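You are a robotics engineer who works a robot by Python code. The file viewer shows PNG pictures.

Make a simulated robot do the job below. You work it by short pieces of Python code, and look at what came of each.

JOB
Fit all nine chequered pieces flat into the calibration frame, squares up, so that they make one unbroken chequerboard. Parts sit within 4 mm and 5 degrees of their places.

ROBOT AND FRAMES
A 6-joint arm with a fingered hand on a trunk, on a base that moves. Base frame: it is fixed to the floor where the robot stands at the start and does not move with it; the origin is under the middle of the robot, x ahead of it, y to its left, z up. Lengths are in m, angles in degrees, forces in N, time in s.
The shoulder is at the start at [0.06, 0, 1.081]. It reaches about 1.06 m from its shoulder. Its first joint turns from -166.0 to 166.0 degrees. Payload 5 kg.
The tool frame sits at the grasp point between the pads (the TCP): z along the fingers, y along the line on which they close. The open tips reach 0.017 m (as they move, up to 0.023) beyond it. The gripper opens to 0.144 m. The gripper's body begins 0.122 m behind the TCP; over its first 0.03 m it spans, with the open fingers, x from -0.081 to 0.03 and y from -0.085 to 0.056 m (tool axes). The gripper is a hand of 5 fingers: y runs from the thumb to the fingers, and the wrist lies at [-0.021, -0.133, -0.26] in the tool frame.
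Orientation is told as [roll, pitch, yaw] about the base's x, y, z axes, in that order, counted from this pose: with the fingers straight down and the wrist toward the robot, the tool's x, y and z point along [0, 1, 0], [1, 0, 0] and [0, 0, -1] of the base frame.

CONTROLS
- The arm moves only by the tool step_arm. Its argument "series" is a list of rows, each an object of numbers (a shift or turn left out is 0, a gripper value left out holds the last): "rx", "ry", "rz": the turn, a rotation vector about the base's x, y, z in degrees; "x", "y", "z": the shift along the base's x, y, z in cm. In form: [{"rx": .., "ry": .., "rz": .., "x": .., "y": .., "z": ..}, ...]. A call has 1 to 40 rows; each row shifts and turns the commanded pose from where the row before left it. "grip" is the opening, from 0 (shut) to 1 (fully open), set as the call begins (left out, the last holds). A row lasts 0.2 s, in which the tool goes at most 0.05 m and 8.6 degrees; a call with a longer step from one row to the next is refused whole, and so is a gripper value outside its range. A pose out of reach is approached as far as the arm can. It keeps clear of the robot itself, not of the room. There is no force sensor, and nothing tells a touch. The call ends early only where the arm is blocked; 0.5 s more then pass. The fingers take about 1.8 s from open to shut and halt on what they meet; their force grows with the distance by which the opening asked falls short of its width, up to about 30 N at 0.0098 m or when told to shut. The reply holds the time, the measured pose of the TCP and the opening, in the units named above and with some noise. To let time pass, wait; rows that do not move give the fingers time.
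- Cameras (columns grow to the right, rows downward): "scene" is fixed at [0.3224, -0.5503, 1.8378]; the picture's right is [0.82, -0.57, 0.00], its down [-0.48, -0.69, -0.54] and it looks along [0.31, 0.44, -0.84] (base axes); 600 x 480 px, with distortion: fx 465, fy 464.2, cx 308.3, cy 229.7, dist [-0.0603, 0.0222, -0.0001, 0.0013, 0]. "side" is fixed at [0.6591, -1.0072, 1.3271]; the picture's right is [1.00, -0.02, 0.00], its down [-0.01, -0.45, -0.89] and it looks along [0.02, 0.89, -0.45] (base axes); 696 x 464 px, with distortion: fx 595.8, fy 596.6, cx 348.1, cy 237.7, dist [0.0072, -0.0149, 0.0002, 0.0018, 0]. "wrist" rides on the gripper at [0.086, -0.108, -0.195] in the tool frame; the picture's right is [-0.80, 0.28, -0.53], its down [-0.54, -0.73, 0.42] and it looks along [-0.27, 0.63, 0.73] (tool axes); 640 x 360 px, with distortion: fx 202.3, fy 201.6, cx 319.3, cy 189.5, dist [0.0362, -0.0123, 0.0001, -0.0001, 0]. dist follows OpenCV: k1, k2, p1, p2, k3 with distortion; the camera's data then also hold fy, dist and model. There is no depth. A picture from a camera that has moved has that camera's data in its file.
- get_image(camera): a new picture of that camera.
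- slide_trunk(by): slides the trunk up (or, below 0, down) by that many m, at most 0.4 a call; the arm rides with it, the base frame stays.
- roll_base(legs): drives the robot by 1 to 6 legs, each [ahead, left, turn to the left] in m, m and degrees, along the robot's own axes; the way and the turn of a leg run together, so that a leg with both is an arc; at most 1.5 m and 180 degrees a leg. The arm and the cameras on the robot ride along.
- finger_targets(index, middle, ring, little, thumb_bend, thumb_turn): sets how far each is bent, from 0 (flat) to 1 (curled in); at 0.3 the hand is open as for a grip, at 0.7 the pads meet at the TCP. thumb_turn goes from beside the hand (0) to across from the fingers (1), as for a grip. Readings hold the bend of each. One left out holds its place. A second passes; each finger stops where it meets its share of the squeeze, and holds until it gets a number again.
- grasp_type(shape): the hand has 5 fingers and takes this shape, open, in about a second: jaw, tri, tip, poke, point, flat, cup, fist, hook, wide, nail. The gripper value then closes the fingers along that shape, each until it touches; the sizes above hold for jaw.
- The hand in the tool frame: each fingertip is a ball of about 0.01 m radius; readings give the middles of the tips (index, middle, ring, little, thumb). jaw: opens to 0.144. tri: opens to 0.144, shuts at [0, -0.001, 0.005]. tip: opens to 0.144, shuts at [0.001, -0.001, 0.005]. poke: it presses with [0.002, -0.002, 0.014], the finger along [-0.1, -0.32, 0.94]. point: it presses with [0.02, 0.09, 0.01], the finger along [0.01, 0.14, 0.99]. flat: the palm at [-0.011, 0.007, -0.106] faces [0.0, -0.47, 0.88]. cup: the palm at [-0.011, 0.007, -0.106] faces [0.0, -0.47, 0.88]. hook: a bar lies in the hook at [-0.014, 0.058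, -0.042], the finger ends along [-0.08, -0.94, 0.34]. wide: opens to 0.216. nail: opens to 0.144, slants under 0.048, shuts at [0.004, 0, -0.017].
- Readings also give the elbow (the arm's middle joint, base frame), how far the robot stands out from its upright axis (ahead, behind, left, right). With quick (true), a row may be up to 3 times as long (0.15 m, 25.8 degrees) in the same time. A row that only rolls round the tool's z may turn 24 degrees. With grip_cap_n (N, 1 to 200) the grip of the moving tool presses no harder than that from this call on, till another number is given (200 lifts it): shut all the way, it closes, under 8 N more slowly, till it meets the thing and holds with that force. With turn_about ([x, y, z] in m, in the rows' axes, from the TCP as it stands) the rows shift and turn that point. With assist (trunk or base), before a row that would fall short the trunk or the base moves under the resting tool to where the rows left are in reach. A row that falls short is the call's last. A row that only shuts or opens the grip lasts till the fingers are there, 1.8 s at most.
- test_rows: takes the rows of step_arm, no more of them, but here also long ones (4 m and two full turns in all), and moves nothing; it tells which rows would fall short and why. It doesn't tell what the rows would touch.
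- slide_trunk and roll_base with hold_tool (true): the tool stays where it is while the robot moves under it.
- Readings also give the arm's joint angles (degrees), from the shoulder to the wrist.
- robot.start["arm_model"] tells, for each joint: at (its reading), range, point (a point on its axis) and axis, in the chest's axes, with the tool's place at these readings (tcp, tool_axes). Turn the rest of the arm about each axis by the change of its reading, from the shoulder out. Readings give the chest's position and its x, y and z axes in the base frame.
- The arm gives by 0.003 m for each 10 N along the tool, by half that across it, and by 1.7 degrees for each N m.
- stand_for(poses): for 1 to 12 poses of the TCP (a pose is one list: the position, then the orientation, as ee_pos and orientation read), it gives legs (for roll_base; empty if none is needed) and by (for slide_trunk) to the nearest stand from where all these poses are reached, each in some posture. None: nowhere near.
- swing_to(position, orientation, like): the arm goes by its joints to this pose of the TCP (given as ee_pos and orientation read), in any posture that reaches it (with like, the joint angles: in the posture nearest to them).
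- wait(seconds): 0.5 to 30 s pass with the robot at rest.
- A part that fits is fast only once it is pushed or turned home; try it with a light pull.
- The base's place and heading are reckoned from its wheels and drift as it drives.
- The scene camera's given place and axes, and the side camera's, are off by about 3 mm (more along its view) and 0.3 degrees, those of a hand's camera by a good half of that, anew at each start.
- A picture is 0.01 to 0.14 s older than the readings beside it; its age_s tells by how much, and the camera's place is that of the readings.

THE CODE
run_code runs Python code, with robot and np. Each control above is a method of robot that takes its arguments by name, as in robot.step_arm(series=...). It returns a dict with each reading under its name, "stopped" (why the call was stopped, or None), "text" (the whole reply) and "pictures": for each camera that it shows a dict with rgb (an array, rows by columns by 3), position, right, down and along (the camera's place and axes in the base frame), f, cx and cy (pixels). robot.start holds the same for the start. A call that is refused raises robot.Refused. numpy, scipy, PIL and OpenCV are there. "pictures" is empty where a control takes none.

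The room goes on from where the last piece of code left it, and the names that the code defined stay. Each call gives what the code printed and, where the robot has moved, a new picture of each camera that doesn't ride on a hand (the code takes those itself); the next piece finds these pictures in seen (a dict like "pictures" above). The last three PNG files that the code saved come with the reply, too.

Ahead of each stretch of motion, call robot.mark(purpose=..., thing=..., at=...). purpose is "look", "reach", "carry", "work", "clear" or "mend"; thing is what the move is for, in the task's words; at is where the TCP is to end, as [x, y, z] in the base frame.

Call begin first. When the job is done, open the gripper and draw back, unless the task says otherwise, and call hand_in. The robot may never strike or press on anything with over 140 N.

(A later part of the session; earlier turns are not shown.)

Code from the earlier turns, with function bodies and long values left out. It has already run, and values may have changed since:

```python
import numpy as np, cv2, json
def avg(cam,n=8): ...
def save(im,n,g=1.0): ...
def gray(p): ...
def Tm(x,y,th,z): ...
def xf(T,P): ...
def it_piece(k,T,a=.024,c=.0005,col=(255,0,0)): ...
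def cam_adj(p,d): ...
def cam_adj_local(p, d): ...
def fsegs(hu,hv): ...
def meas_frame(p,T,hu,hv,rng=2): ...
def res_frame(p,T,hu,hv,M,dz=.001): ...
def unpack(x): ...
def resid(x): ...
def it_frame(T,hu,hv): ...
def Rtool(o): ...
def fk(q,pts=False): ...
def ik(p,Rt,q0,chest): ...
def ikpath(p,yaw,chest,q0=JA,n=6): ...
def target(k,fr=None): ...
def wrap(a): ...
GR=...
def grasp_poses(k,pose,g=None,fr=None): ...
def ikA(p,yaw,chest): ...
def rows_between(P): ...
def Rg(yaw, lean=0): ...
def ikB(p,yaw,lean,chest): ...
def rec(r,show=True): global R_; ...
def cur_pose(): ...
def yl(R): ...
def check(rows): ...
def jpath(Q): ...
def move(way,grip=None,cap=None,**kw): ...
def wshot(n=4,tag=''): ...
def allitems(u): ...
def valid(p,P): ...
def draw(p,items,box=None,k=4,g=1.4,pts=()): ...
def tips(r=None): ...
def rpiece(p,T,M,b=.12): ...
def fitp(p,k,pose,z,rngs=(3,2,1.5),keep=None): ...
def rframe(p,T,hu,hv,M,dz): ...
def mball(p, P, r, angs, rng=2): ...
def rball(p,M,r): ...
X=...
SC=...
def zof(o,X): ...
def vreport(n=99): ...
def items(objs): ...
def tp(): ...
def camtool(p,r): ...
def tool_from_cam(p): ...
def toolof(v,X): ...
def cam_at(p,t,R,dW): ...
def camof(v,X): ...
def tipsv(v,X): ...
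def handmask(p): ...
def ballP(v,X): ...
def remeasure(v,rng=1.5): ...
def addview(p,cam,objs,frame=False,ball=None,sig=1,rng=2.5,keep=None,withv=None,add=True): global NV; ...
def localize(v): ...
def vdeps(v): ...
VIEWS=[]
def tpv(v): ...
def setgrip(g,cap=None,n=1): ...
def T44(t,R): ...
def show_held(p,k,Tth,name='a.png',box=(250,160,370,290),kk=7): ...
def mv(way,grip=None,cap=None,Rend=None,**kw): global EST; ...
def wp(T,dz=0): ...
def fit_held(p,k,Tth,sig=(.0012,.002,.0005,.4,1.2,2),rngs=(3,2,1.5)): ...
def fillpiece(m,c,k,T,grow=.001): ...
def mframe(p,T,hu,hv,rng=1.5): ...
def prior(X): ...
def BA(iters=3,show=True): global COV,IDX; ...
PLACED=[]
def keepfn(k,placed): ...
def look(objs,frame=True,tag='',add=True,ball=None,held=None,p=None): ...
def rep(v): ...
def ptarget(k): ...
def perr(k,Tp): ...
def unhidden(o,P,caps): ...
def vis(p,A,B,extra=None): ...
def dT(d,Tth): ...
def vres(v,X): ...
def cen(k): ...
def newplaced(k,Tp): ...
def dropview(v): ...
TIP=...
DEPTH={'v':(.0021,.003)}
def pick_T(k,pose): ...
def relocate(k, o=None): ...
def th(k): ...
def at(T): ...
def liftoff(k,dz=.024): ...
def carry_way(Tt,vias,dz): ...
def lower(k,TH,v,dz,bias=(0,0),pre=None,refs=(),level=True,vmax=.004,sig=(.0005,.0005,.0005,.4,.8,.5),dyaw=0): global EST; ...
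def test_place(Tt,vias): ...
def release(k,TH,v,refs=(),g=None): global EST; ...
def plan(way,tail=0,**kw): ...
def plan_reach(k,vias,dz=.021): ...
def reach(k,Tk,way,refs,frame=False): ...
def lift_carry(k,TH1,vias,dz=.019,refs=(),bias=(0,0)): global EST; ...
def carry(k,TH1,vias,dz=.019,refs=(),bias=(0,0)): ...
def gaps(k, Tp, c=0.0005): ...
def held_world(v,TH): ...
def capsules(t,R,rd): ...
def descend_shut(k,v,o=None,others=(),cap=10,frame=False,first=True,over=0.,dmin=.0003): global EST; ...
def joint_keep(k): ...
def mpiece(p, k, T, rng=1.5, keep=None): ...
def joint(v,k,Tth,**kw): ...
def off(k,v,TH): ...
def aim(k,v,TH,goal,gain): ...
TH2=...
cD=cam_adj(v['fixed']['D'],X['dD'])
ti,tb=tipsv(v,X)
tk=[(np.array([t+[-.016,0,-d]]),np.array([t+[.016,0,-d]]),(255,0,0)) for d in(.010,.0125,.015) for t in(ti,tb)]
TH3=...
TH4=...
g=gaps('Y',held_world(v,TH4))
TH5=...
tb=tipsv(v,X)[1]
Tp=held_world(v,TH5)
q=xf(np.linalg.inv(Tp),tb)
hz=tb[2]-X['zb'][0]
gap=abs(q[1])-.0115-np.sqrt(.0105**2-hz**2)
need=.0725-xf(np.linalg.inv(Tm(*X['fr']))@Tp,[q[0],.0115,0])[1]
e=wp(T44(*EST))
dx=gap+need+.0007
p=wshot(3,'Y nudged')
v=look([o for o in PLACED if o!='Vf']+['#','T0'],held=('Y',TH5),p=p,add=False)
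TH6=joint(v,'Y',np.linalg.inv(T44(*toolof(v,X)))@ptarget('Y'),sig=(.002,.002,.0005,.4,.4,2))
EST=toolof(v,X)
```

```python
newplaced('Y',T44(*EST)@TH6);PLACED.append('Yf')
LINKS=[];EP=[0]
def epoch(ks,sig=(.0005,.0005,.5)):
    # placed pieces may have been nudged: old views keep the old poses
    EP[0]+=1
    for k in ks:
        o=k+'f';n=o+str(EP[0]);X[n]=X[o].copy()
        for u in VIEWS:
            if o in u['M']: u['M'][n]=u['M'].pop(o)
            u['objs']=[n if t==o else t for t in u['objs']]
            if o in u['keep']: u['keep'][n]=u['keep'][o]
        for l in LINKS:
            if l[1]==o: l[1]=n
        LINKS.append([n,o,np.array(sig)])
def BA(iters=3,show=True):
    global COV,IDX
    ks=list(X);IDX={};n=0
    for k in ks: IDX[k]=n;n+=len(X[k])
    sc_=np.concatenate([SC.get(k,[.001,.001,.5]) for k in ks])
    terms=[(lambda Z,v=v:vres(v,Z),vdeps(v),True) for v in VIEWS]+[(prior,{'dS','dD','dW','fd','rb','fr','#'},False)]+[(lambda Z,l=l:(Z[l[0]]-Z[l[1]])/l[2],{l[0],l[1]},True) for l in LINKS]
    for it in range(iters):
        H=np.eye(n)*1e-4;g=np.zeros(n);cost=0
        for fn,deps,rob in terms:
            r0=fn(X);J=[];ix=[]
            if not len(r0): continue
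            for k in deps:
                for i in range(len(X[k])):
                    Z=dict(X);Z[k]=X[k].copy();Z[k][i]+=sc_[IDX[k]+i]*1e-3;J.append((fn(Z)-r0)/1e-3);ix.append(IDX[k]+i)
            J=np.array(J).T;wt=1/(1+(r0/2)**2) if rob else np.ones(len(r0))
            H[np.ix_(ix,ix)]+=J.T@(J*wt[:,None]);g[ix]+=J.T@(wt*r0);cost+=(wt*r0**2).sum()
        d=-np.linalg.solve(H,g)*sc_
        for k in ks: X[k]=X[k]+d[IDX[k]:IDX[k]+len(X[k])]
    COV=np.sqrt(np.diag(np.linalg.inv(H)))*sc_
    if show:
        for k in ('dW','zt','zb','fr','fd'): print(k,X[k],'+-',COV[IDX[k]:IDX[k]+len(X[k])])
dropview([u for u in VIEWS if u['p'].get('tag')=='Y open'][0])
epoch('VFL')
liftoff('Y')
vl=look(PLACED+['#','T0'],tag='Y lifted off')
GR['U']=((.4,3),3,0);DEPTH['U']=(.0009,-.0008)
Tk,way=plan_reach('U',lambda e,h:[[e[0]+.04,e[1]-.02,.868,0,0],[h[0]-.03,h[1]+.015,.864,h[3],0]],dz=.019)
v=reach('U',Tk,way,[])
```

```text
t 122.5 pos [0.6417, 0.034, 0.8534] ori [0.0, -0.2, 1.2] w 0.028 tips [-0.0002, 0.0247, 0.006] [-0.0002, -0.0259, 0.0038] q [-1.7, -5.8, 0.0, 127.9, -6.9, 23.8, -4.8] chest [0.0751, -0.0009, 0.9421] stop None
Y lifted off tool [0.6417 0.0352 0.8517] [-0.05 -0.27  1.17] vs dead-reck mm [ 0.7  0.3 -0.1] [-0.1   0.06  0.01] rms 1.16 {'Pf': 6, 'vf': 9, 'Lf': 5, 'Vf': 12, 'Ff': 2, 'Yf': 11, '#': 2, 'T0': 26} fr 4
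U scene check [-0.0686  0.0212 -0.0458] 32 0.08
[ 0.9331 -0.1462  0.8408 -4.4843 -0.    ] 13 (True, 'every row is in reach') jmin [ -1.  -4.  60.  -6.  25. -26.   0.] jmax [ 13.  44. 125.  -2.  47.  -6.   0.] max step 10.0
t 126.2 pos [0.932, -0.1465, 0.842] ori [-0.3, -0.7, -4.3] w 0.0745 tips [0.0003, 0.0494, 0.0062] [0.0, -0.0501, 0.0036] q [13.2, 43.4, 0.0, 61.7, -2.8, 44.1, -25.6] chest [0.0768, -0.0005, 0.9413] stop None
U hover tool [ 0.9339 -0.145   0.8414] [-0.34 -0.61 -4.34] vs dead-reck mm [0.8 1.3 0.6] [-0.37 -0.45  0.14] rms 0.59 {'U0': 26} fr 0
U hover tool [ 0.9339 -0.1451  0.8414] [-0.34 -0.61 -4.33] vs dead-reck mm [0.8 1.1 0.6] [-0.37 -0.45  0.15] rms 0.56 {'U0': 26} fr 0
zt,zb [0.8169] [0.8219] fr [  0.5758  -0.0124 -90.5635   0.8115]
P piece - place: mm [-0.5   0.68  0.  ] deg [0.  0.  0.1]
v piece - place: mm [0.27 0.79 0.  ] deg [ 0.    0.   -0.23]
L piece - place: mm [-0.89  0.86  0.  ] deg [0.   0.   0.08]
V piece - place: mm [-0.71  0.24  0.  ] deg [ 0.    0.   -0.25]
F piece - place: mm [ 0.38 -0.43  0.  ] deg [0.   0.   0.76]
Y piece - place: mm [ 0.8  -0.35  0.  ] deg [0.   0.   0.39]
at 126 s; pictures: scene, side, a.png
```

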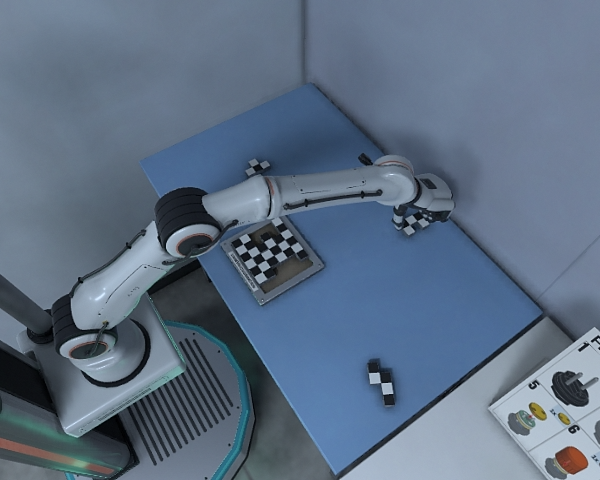

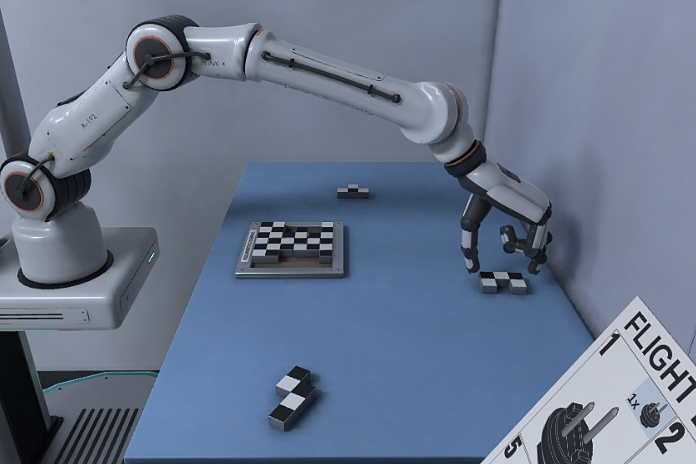

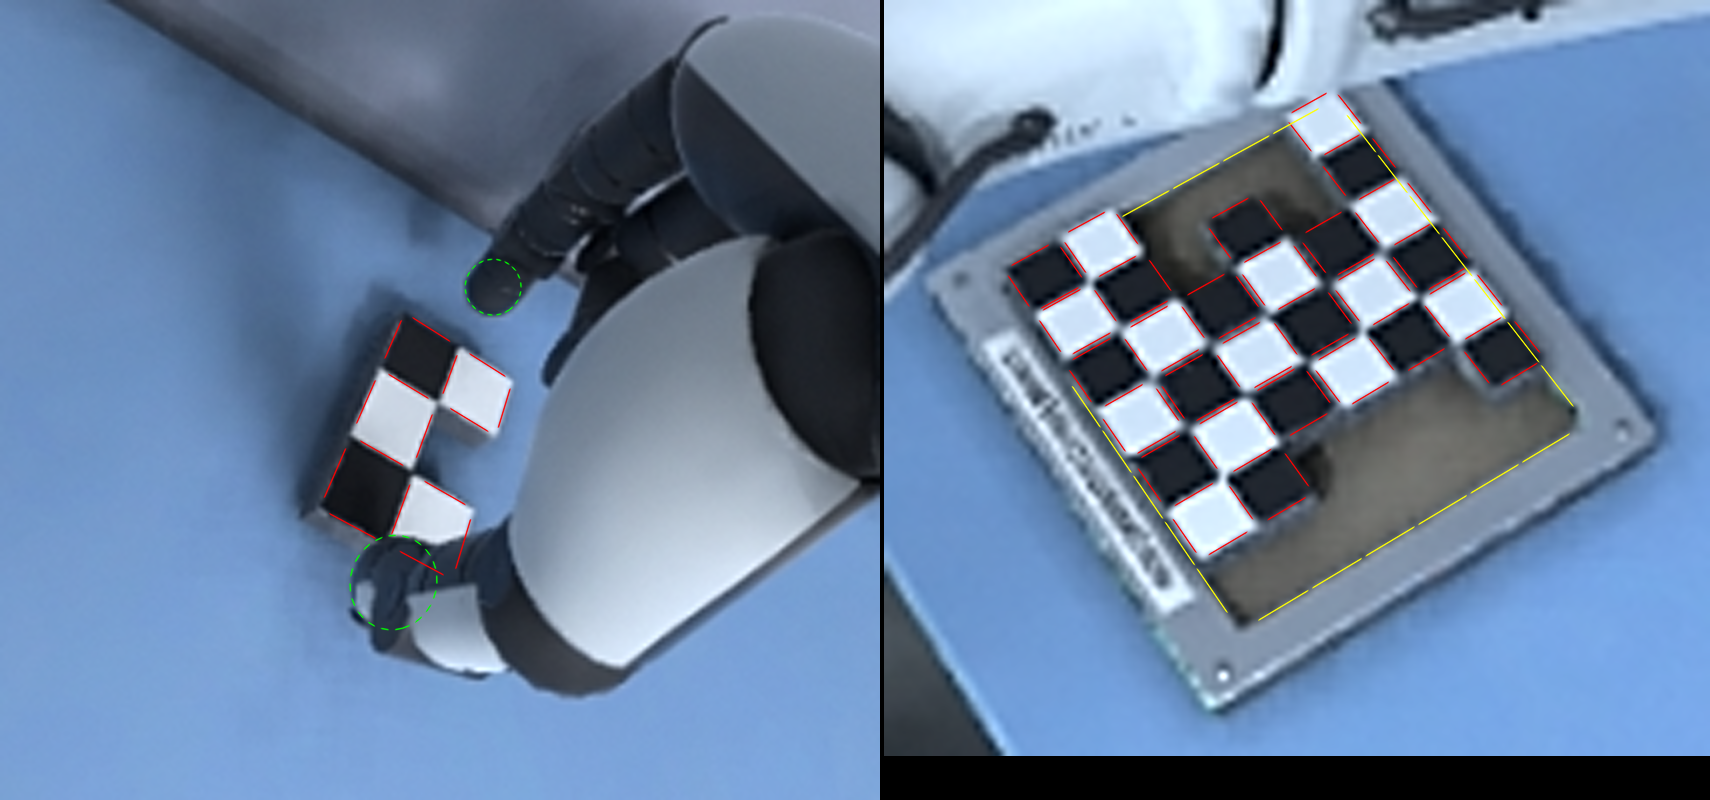

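```python
def descend(k,v,others=(),first=True,over=0.):
    global EST
    o=k+'0';EST=toolof(v,X);Tk=pick_T(k,X[o]);robot.mark(purpose='reach',thing=th(k),at=at(Tk))
    mv([wp(Tk,.013),wp(Tk,-over)] if first else [wp(Tk,-over)],Rend=Tk[:3,:3],vmax=.007)
    v=look([o]+list(others),frame=False,tag=k+' down');EST=toolof(v,X)
    dep=X['zt'][0]-xf(T44(*EST),np.array(TIP[GR[k][1]]))[:,2]
    print('shut tip centres under the top, mm',(dep*1000).round(1),'tool-Tk mm',((EST[0]-Tk[:3,3])*1000).round(1));return v,dep
def shut(k,v,cap):
    TH=np.linalg.inv(T44(*toolof(v,X)))@Tm(*X[k+'0'],X['zt'][0]);setgrip(0,cap)
    p=wshot(3,k+' shut');TH1=fit_held(p,k,TH);show_held(p,k,TH1,'b.png');return TH1
v,dep=descend('U',v,over=.0002)
Dn=avg('side',4);ti,tb=tipsv(v,X)
save(draw(cam_adj(Dn,X['dD']),[it_piece('U',Tm(*X['U0'],X['zt'][0]),c=.001)],(455,250,555,305),14,1.6,[(ti,.0094),(tb,.0105)]),'c.png')
```

```text
t 127.5 pos [0.9317, -0.1468, 0.8222] ori [0.1, 0.0, -4.8] w 0.0745 tips [0.0003, 0.0494, 0.0062] [0.0, -0.0501, 0.0036] q [13.3, 44.4, 0.0, 62.7, -2.2, 42.3, -24.9] chest [0.0769, -0.0005, 0.9413] stop None
U down tool [ 0.9322 -0.1466  0.8222] [ 0.06 -0.08 -4.83] vs dead-reck mm [-0.8 -0.3  0.6] [ 0.06  0.04 -0.35] rms 0.53 {'U0': 21} fr 0
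shut tip centres under the top, mm [ 0.5 -1.2] tool-Tk mm [-0.8 -0.3  0.4]
at 128 s; pictures: scene, side, c.png
```

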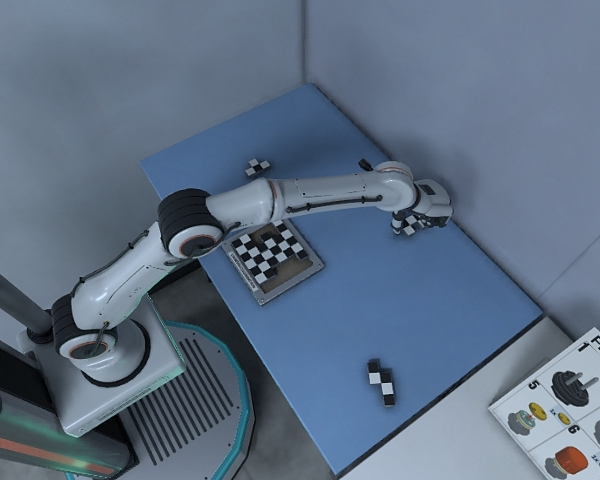

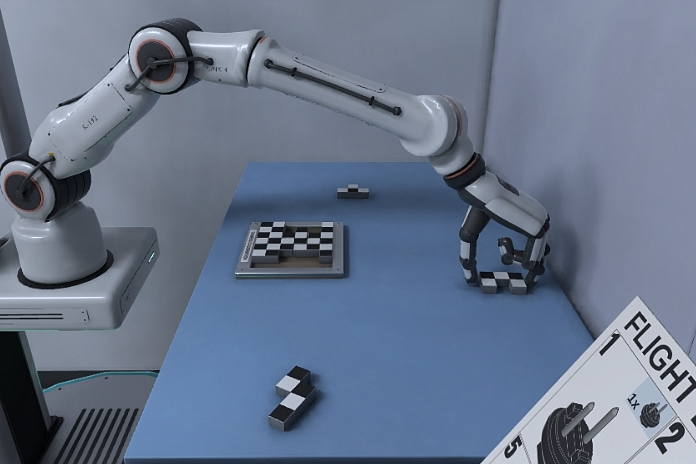

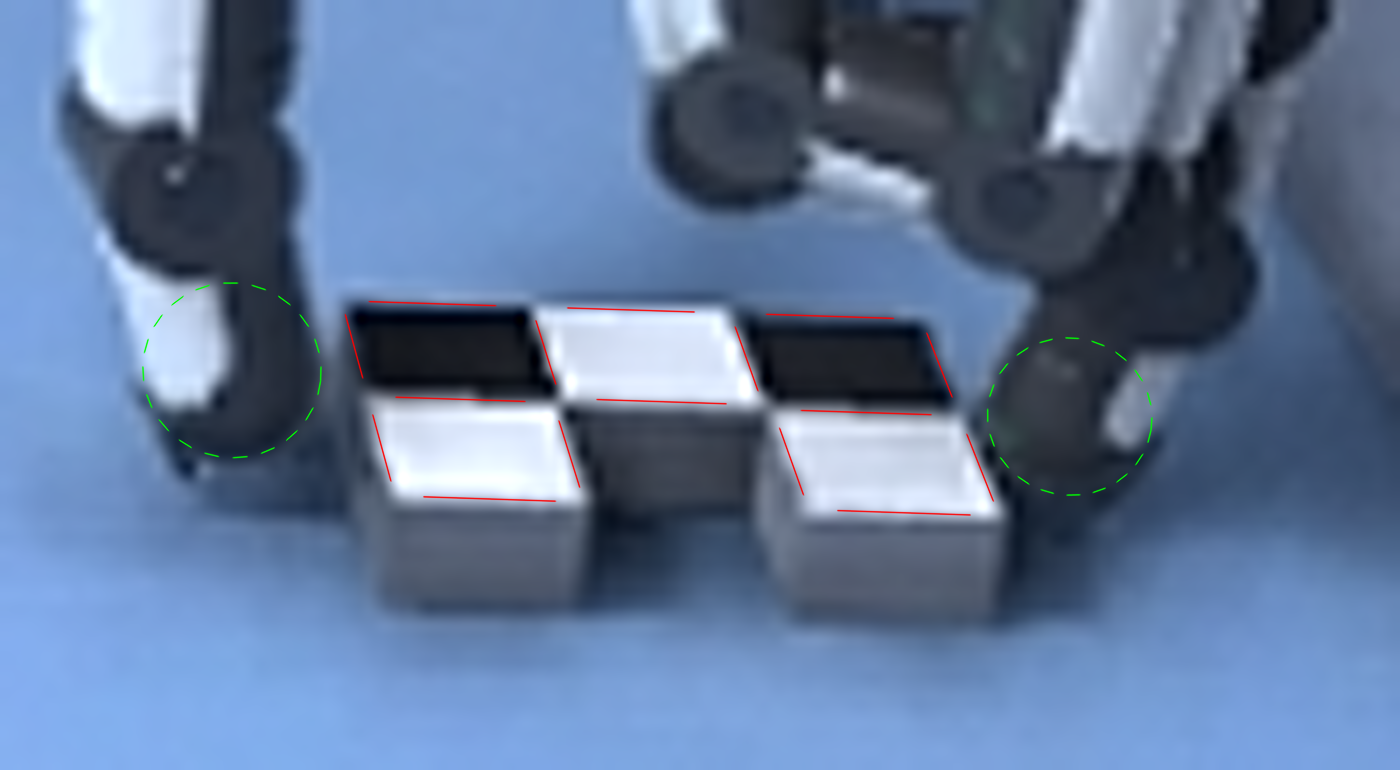

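```python
TH1=shut('U',v,9)
TH2,v=lift_carry('U',TH1,lambda h:[[.88,-.12,.862,-4,0],[h[0]+.022,h[1]-.01,.864,h[3],0]],refs=['T0'],bias=(-.0001,.0015),dz=.0185)
if TH2 is not None: gaps('U',held_world(v,TH2));print('tips under piece top',(xf(held_world(v,TH2),cen('U'))[2]-np.array(tipsv(v,X))[:,2])*1000)
```

```text
t 128.8 pos [0.9323, -0.1465, 0.8223] ori [0.0, 0.0, -4.8] w 0.064 tips [0.0, 0.044, 0.0064] [0.0003, -0.0429, 0.0037] q [13.3, 44.4, 0.0, 62.6, -2.2, 42.4, -24.8] chest [0.0768, -0.0005, 0.9413] stop None
held U shift mm [-0.54 -0.58 -0.1 ] turn [-0.07  0.48  0.39] +- [0.19 0.26 0.45] [0.35 0.65 0.26] n 16 rms 0.63
t 130.0 pos [0.933, -0.147, 0.8435] ori [0.0, -0.1, -4.8] w 0.0638 tips [0.0, 0.044, 0.0064] [0.0003, -0.0429, 0.0037] q [13.3, 43.5, 0.0, 61.0, -3.5, 45.2, -25.1] chest [0.0769, -0.0005, 0.9413] stop None
held U shift mm [ 0.18 -0.26 -0.38] turn [-0.22  0.32  0.04] +- [0.27 0.37 0.68] [0.46 0.7  0.25] n 16 rms 0.43
t 133.9 pos [0.5886, 0.0507, 0.8449] ori [-0.4, 0.3, -0.4] w 0.0627 tips [0.0, 0.044, 0.0064] [-0.0007, -0.0427, 0.0044] q [-5.8, -13.5, 0.0, 135.9, -17.3, 24.8, 8.7] chest [0.0746, 0.0009, 0.941] stop None
U over tool [0.5887 0.0509 0.8456] [-0.39  0.3  -0.44] vs dead-reck mm [ 0.8 -0.5 -0.1] [0.03 0.32 0.09] rms 0.71 {'Pf': 18, 'vf': 6, 'Lf': 8, '#': 4, 'T0': 26} fr 5
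in hand [-0.09 -0.45 -0.22] [-0.87 -0.44 -0.16] edges {'S': (6, np.float64(0.09)), 'D': (24, np.float64(0.15))} wrist 16 sd [0.1  0.12 0.11 0.35 0.3  0.19]
U over tool [0.5887 0.0509 0.8455] [-0.4   0.24 -0.42] vs dead-reck mm [ 0.7 -0.6 -0.1] [0.03 0.25 0.11] rms 0.72 {'Pf': 18, 'vf': 6, 'Lf': 8, '#': 4, 'T0': 26} fr 5
U piece - place: mm [ 0.17  0.81 18.6 ] deg [-0.41 -0.61  0.27]
gaps {'+x V': -0.1, '+x Y': 1.2, '+y rim': 0.1, '-x V': 1.8, '-x v': 0.8, '-y L': 0.7, '-y V': 1.4, '-y Y': 2.3}
tips under piece top [ 1.5269 -0.8448]
at 134 s; pictures: scene, side, b.png, a.png
```

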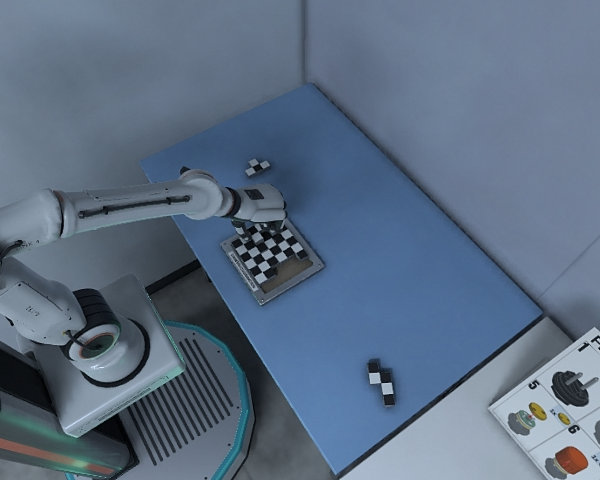

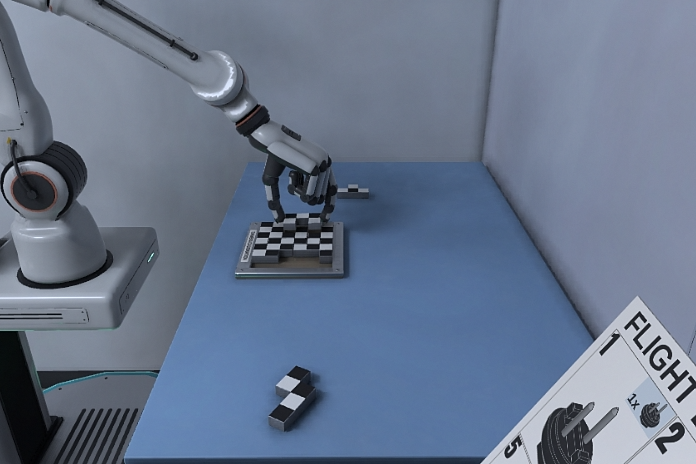

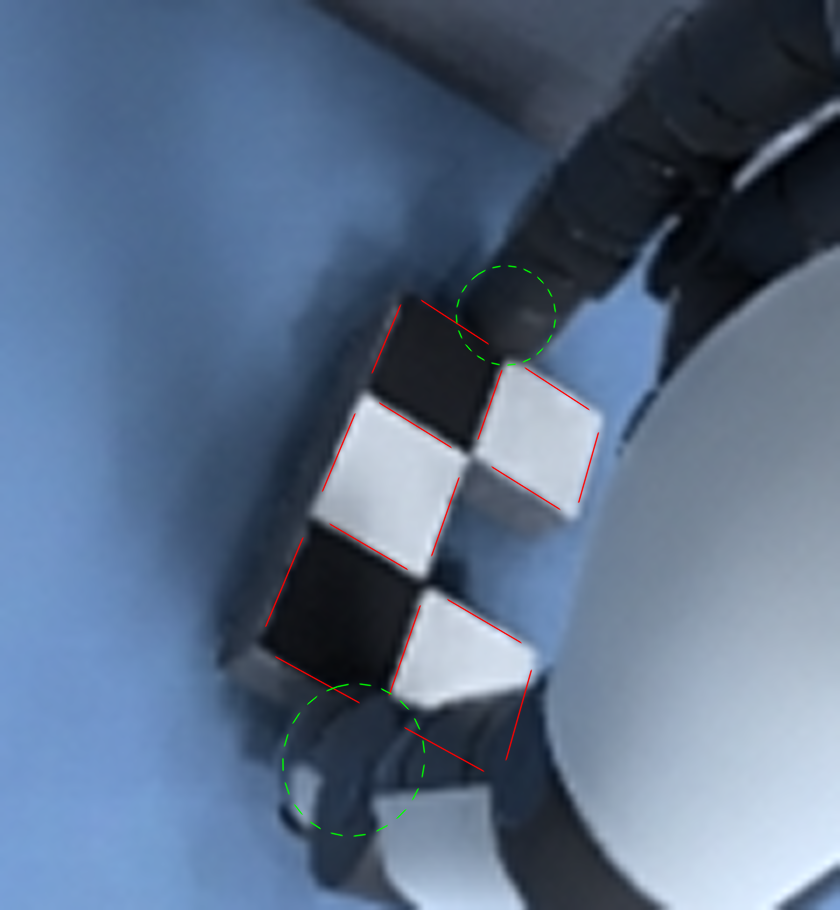

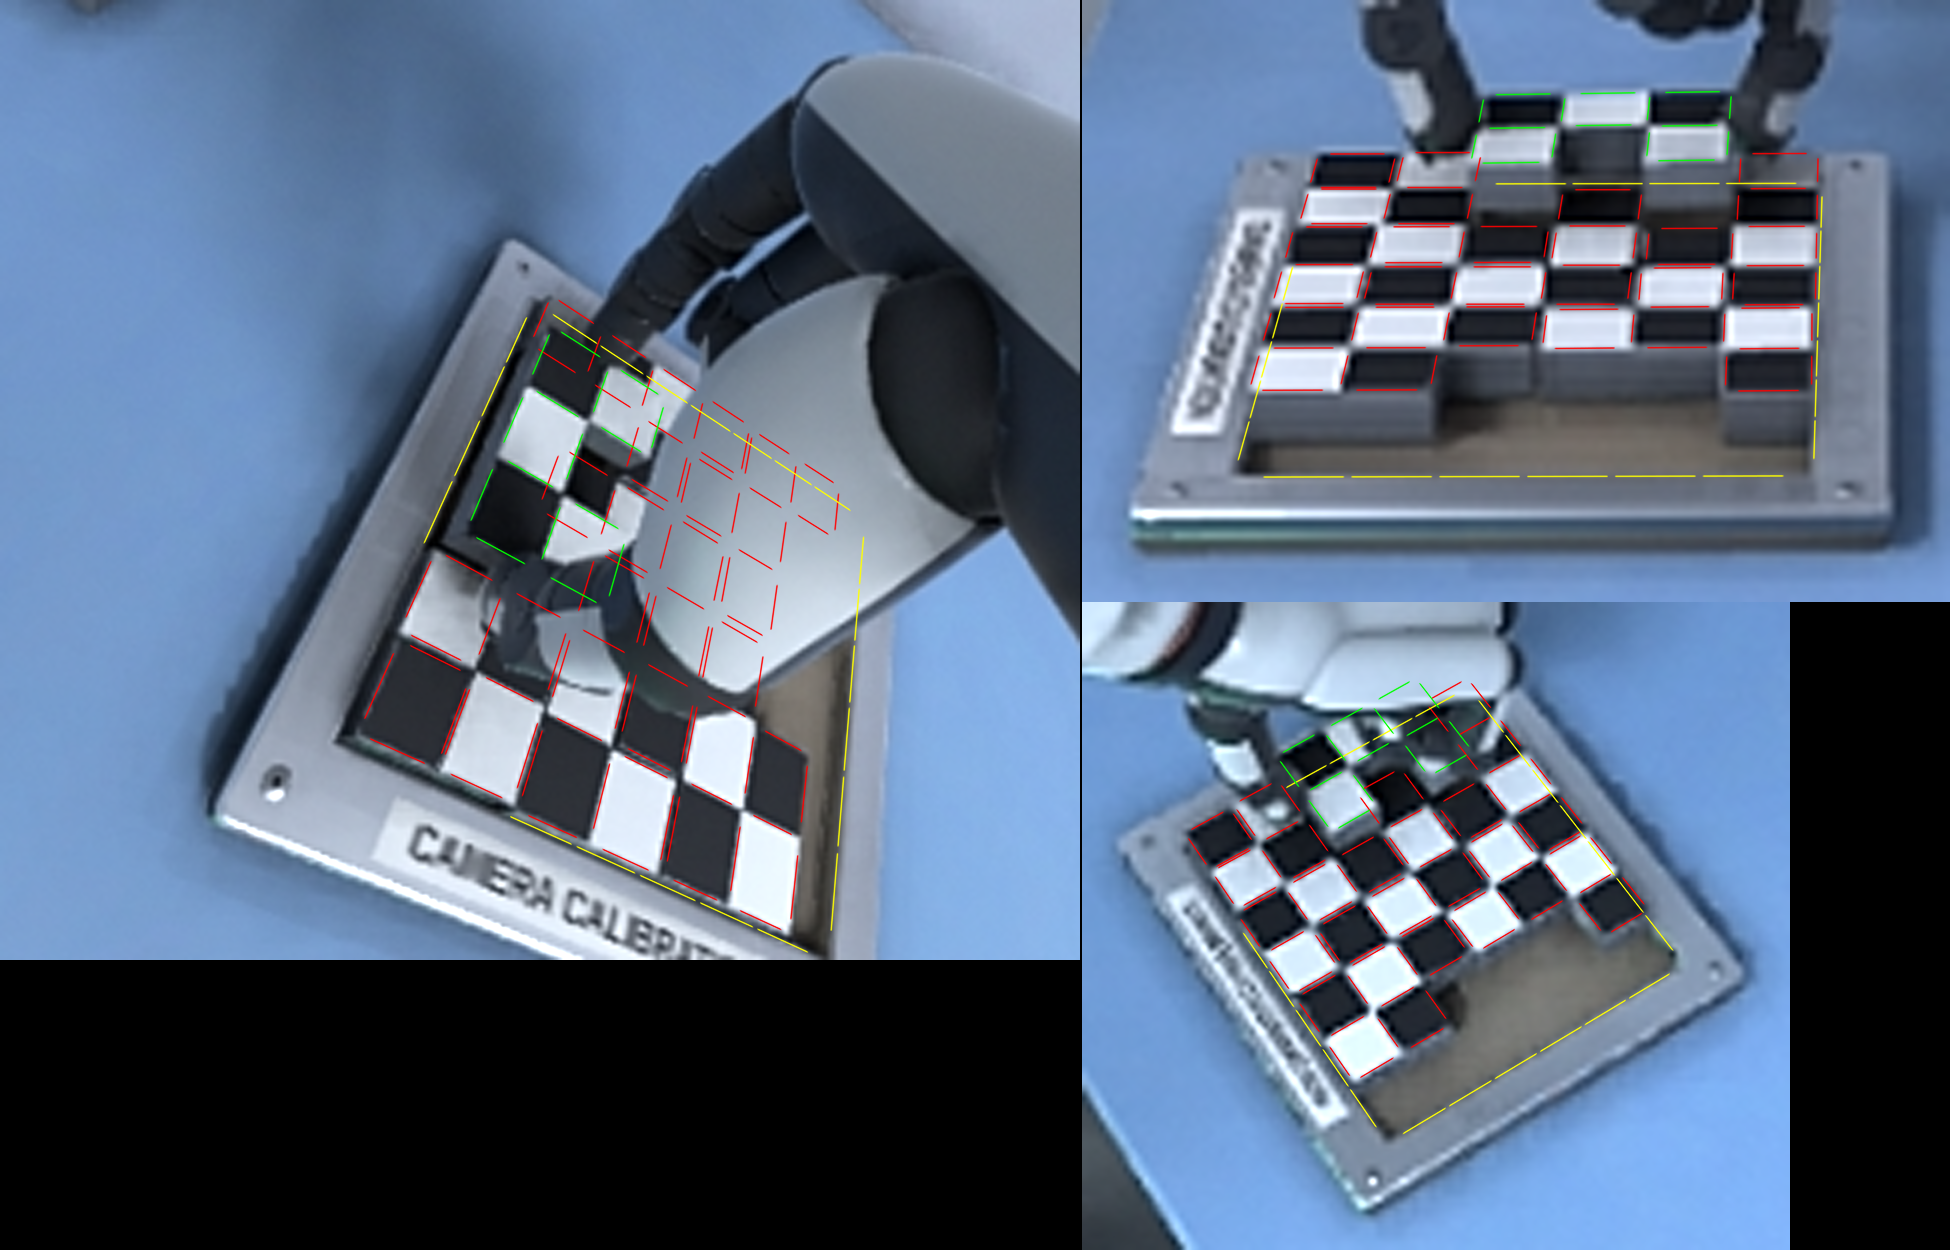

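```python
import inspect
print(EST)
print(off('U',v,TH2))
```

```text
(array([0.5879, 0.0515, 0.8456]), array([[ 0.0093,  1.    ,  0.0001],
       [ 0.9999, -0.0093, -0.0074],
       [-0.0074,  0.0002, -1.    ]]))
[0.0002 0.0008 0.0186]
at 134 s; pictures: none, as the robot has not moved
```

```python
b=aim('U',v,TH2,(-.0003,.0011),.85)
TH3,v=lower('U',TH2,v,.0160,bias=b,refs=['T0'])
print(off('U',v,TH3)*1000);gaps('U',held_world(v,TH3))
```

```text
t 134.6 pos [0.5882, 0.0508, 0.8422] ori [-0.1, 0.8, -0.4] w 0.0627 tips [0.0, 0.044, 0.0064] [-0.0007, -0.0427, 0.0044] q [-5.5, -13.0, 0.0, 135.7, -16.2, 24.9, 7.7] chest [0.0746, 0.0009, 0.941] stop None
U low tool [0.5888 0.0505 0.8429] [-0.12  0.81 -0.48] vs dead-reck mm [ 0.5 -0.6  0. ] [-0.01  0.13  0.19] rms 0.75 {'Pf': 18, 'vf': 6, 'Lf': 8, '#': 4, 'T0': 26} fr 5
in hand [ 0.04  0.01 -0.11] [-0.41 -0.17 -0.21] edges {'S': (6, np.float64(0.04)), 'D': (24, np.float64(0.11))} wrist 16 sd [0.09 0.11 0.1  0.31 0.26 0.18]
U low tool [0.5888 0.0505 0.8429] [-0.14  0.77 -0.48] vs dead-reck mm [ 0.5 -0.5  0. ] [-0.03  0.1   0.19] rms 0.75 {'Pf': 18, 'vf': 6, 'Lf': 8, '#': 4, 'T0': 26} fr 5
U piece - place: mm [ 0.25  0.55 16.13] deg [-0.33 -0.49  0.43]
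[ 0.2451  0.5521 16.1345]
gaps {'+x V': -0.2, '+x Y': 1.2, '+y rim': 0.3, '-x V': 1.9, '-x v': 0.8, '-y L': 0.3, '-y V': 1.2, '-y Y': 2.1}
at 135 s; pictures: scene, side, a.png
```

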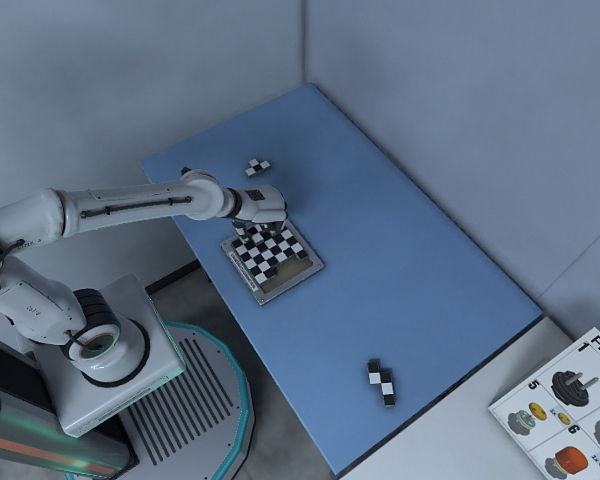

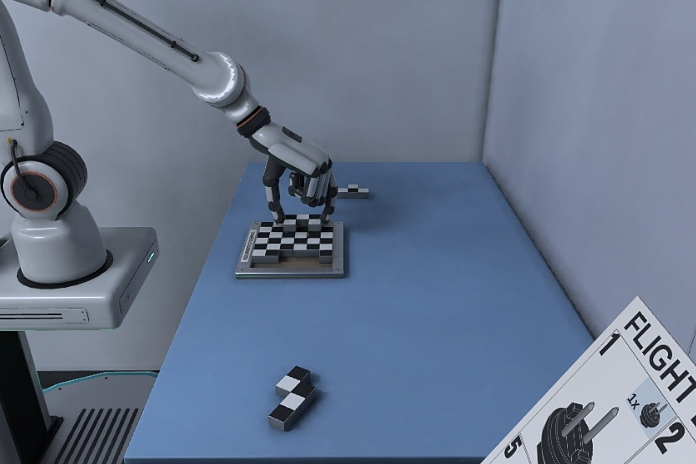

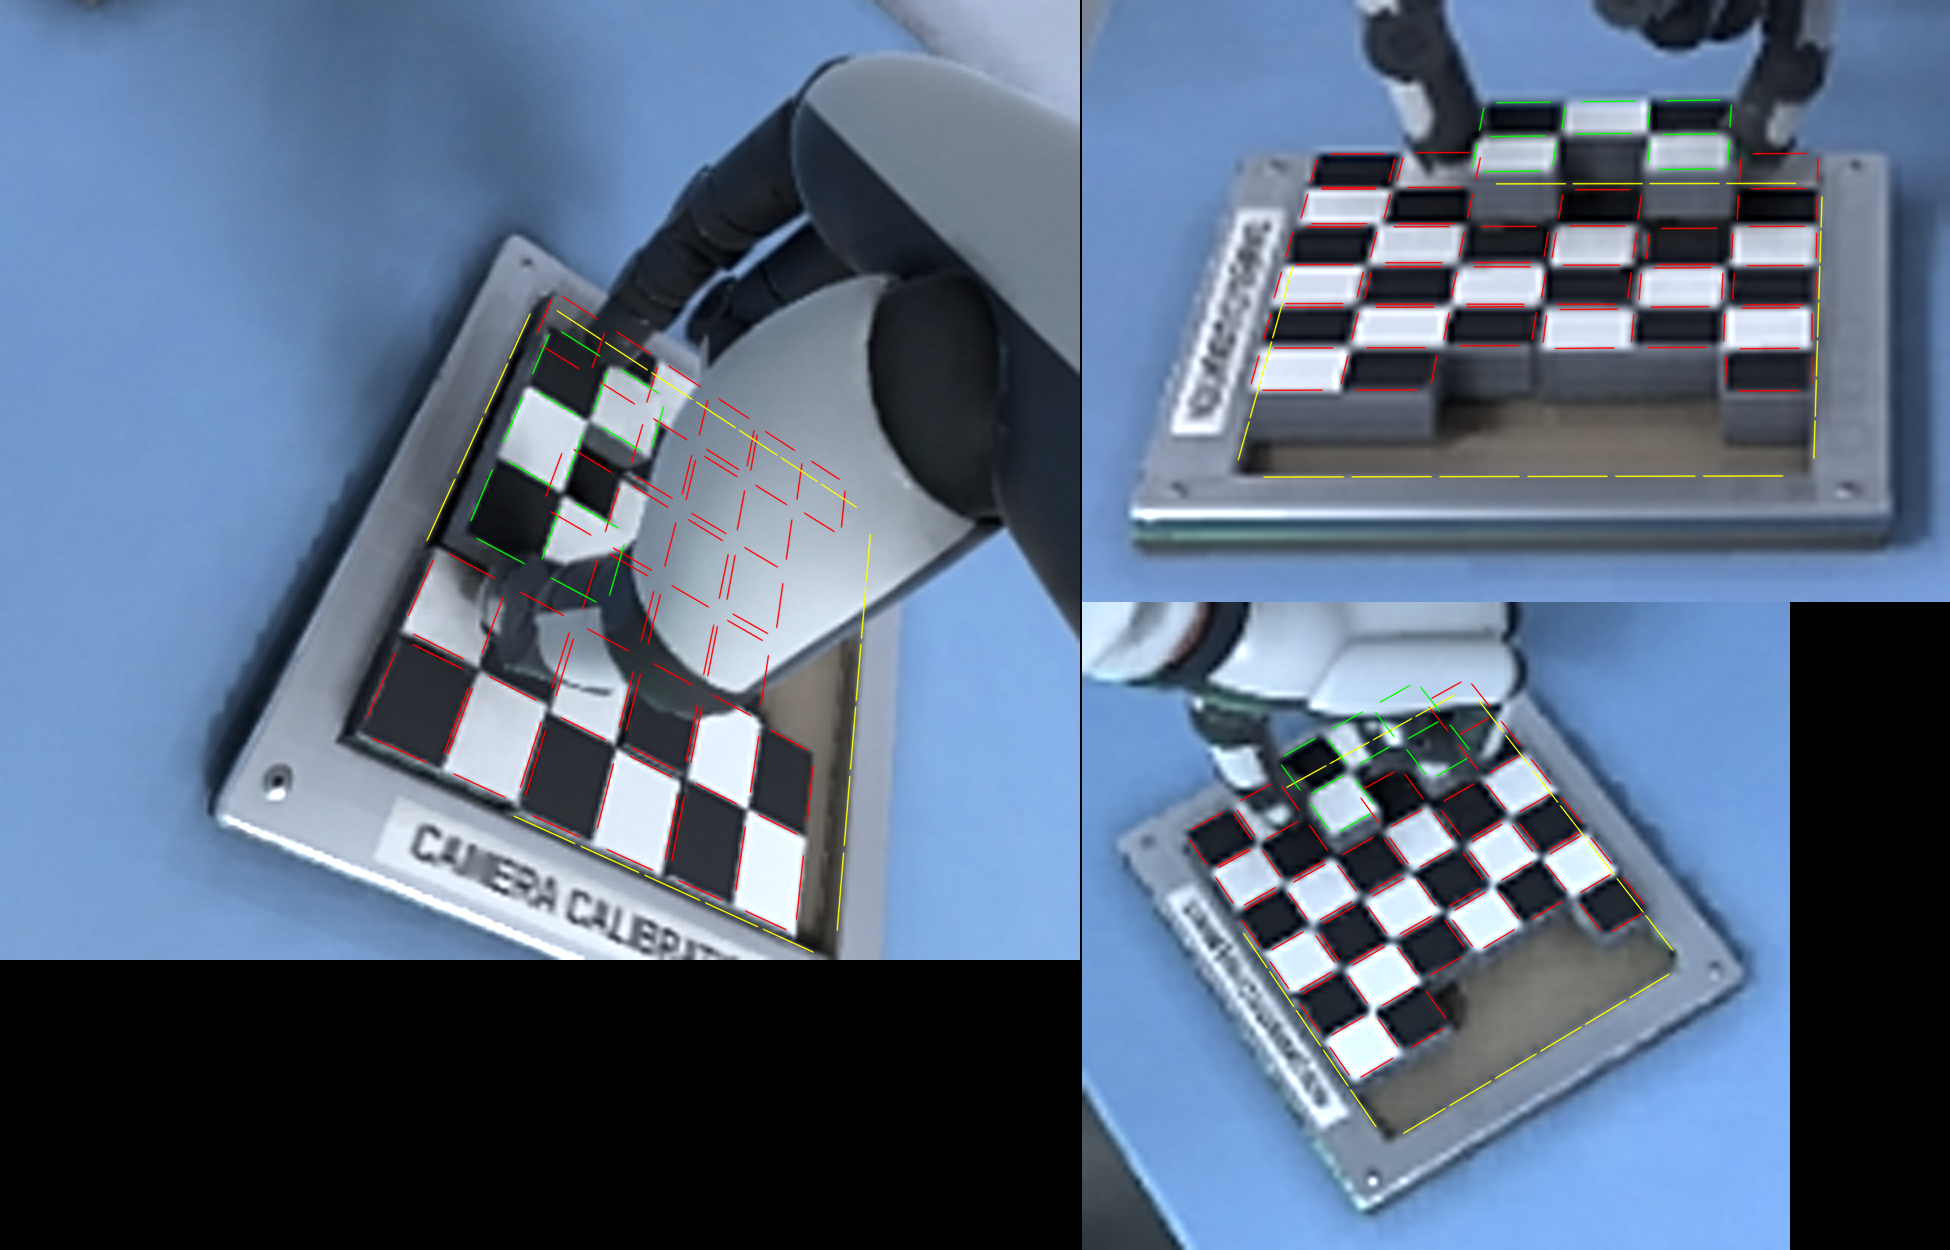

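```python
b=aim('U',v,TH3,(-.00035,.0012),1.0)
TH3,v=lower('U',TH3,v,.0153,bias=b,refs=['T0'])
print(off('U',v,TH3)*1000);gaps('U',held_world(v,TH3))
```

```text
t 135.2 pos [0.5875, 0.0518, 0.8423] ori [0.1, 1.2, -0.9] w 0.0627 tips [0.0, 0.044, 0.0064] [-0.0007, -0.0427, 0.0044] q [-5.7, -12.9, 0.0, 135.6, -16.6, 25.4, 8.4] chest [0.0746, 0.001, 0.941] stop None
U low tool [0.5879 0.0518 0.8424] [ 0.01  1.12 -0.58] vs dead-reck mm [-0.3  0.6  0.3] [-0.07  0.    0.28] rms 0.9 {'Pf': 18, 'vf': 6, 'Lf': 8, '#': 4, 'T0': 26} fr 4
in hand [-0.01 -0.08 -0.03] [-0.11 -0.03  0.05] edges {'S': (6, np.float64(0.06)), 'D': (24, np.float64(0.12))} wrist 16 sd [0.09 0.11 0.1  0.31 0.24 0.18]
U low tool [0.5879 0.0517 0.8423] [ 0.01  1.05 -0.57] vs dead-reck mm [-0.4  0.5  0.2] [-0.07 -0.06  0.3 ] rms 0.91 {'Pf': 18, 'vf': 6, 'Lf': 8, '#': 4, 'T0': 26} fr 4
U piece - place: mm [-0.79  1.7  15.56] deg [-0.21 -0.32  0.29]
[-0.7916  1.7008 15.5586]
gaps {'+x V': 1.0, '+x Y': 2.3, '+y rim': -0.8, '-x V': 0.8, '-x v': -0.2, '-y L': 1.6, '-y V': 2.4, '-y Y': 3.2}
at 135 s; pictures: scene, side, a.png
```

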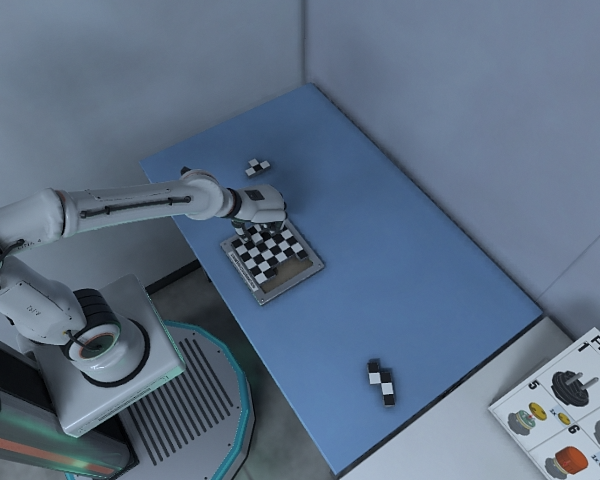

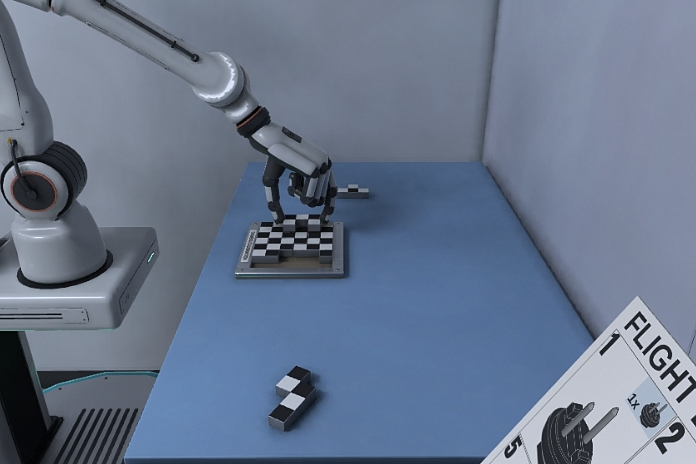

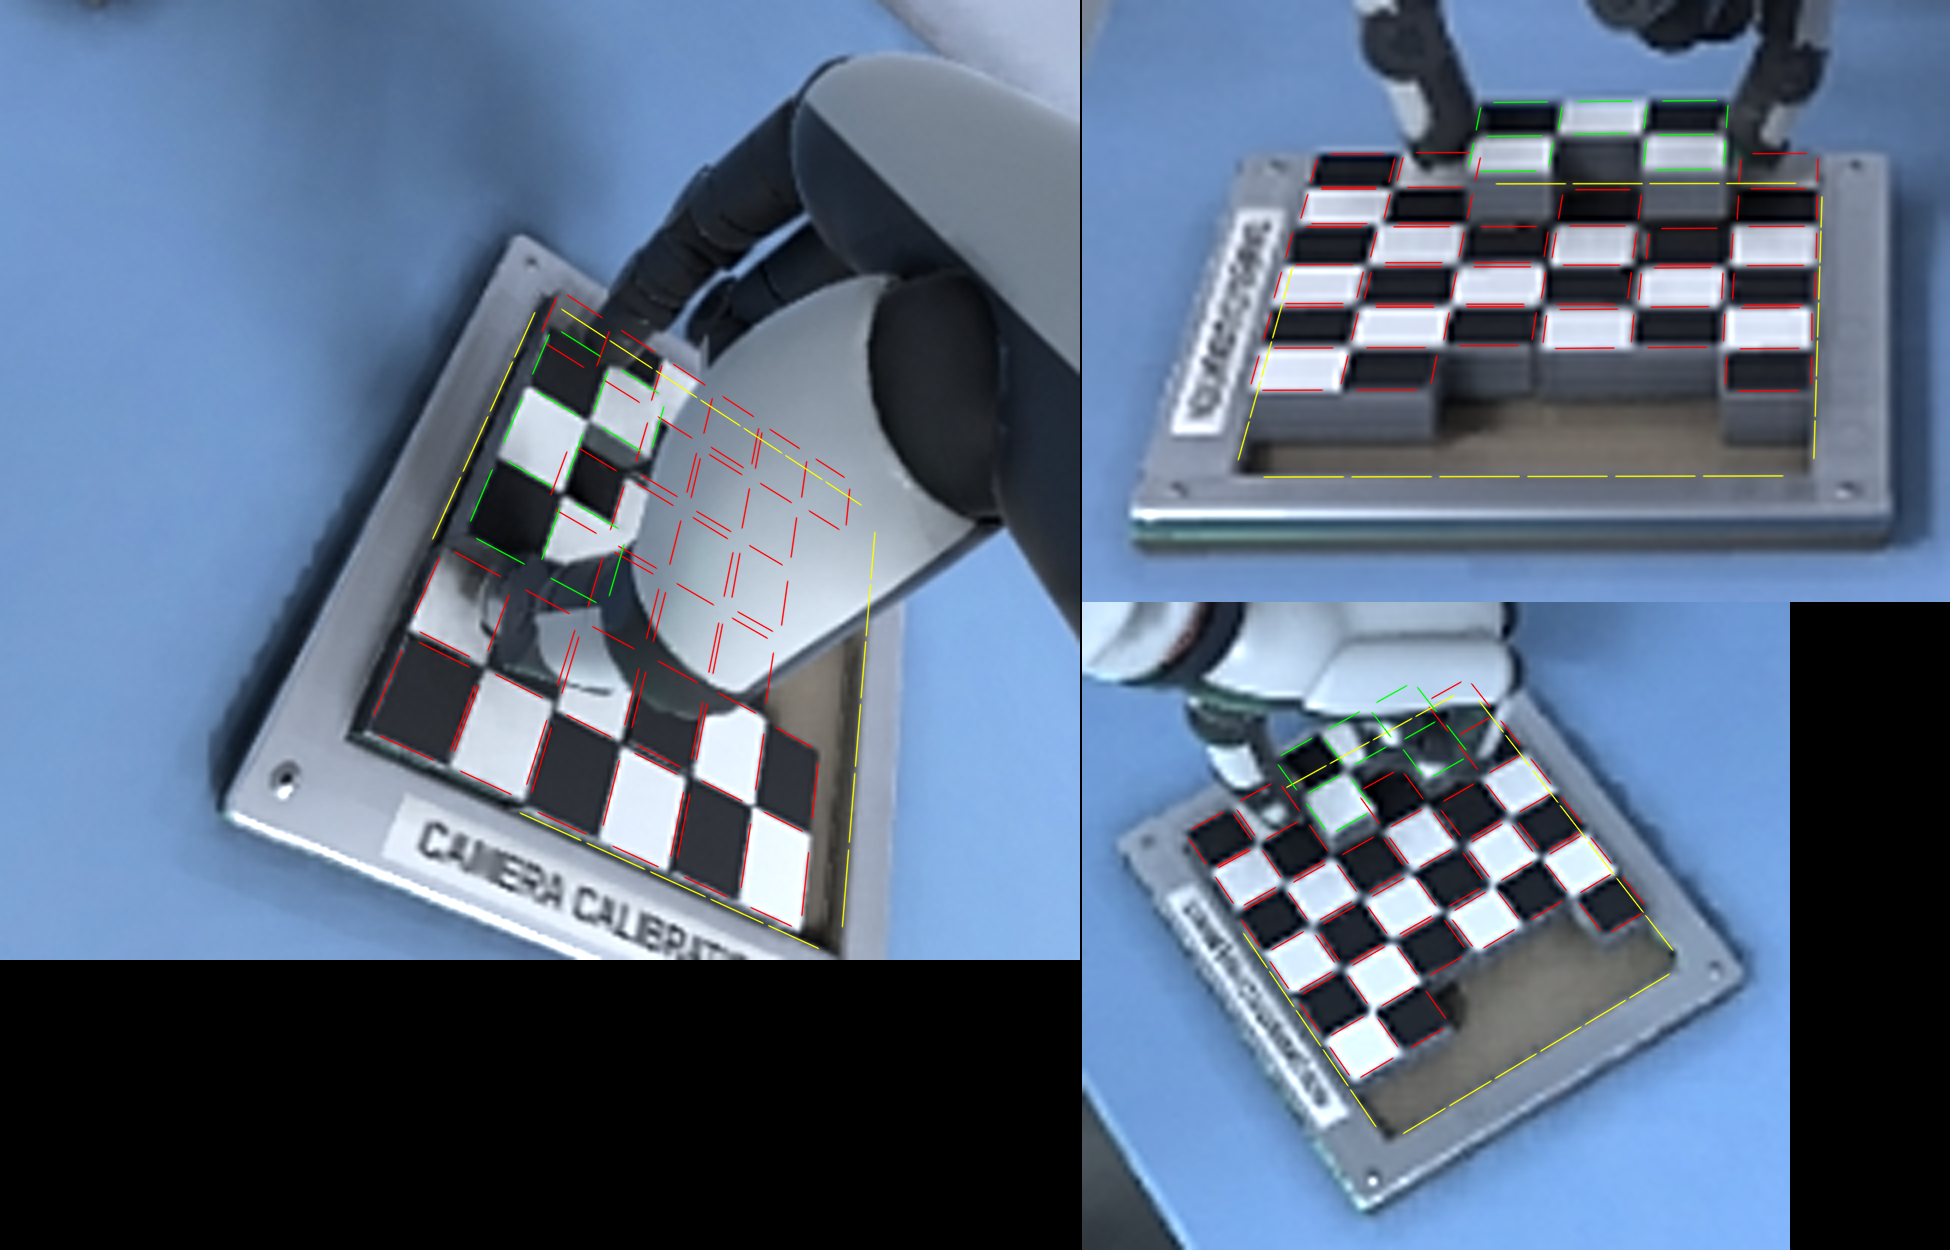

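```python
d=off('U',v,TH3)[:2]
TH4,v=lower('U',TH3,v,.0130,bias=d+[.00028,-.0002],refs=['T0'],vmax=.001,level=False)
print(off('U',v,TH4)*1000);gaps('U',held_world(v,TH4));tipsv(v,X)
```

```text
t 136.3 pos [0.5883, 0.0517, 0.84] ori [0.1, 1.2, -1.0] w 0.0627 tips [0.0005, 0.042, 0.0058] [-0.0007, -0.0427, 0.0044] q [-5.6, -12.6, 0.0, 135.8, -16.5, 24.9, 8.6] chest [0.0746, 0.0009, 0.941] stop None
U low tool [0.5879 0.0515 0.8398] [ 0.1   1.27 -0.98] vs dead-reck mm [-0.3  0.1  0. ] [ 0.09  0.21 -0.15] rms 1.19 {'Pf': 18, 'vf': 5, 'Lf': 8, '#': 4, 'T0': 26} fr 4
in hand [-0.1   0.14  0.26] [ 0.07 -0.11  0.06] edges {'S': (6, np.float64(0.07)), 'D': (22, np.float64(0.14))} wrist 16 sd [0.1  0.12 0.11 0.32 0.26 0.19]
U low tool [0.5878 0.0514 0.8397] [ 0.12  1.22 -0.96] vs dead-reck mm [-0.3 -0.  -0. ] [ 0.11  0.17 -0.14] rms 1.22 {'Pf': 18, 'vf': 5, 'Lf': 8, '#': 4, 'T0': 26} fr 4
U piece - place: mm [-0.68  1.38 12.7 ] deg [-0.2  -0.09 -0.16]
[-0.6807  1.3819 12.7041]
gaps {'+x V': 1.1, '+x Y': 2.1, '+y rim': -0.4, '-x V': 0.8, '-x v': 0.0, '-y L': 1.4, '-y V': 2.1, '-y Y': 2.6}
at 136 s; pictures: scene, side, a.png
```

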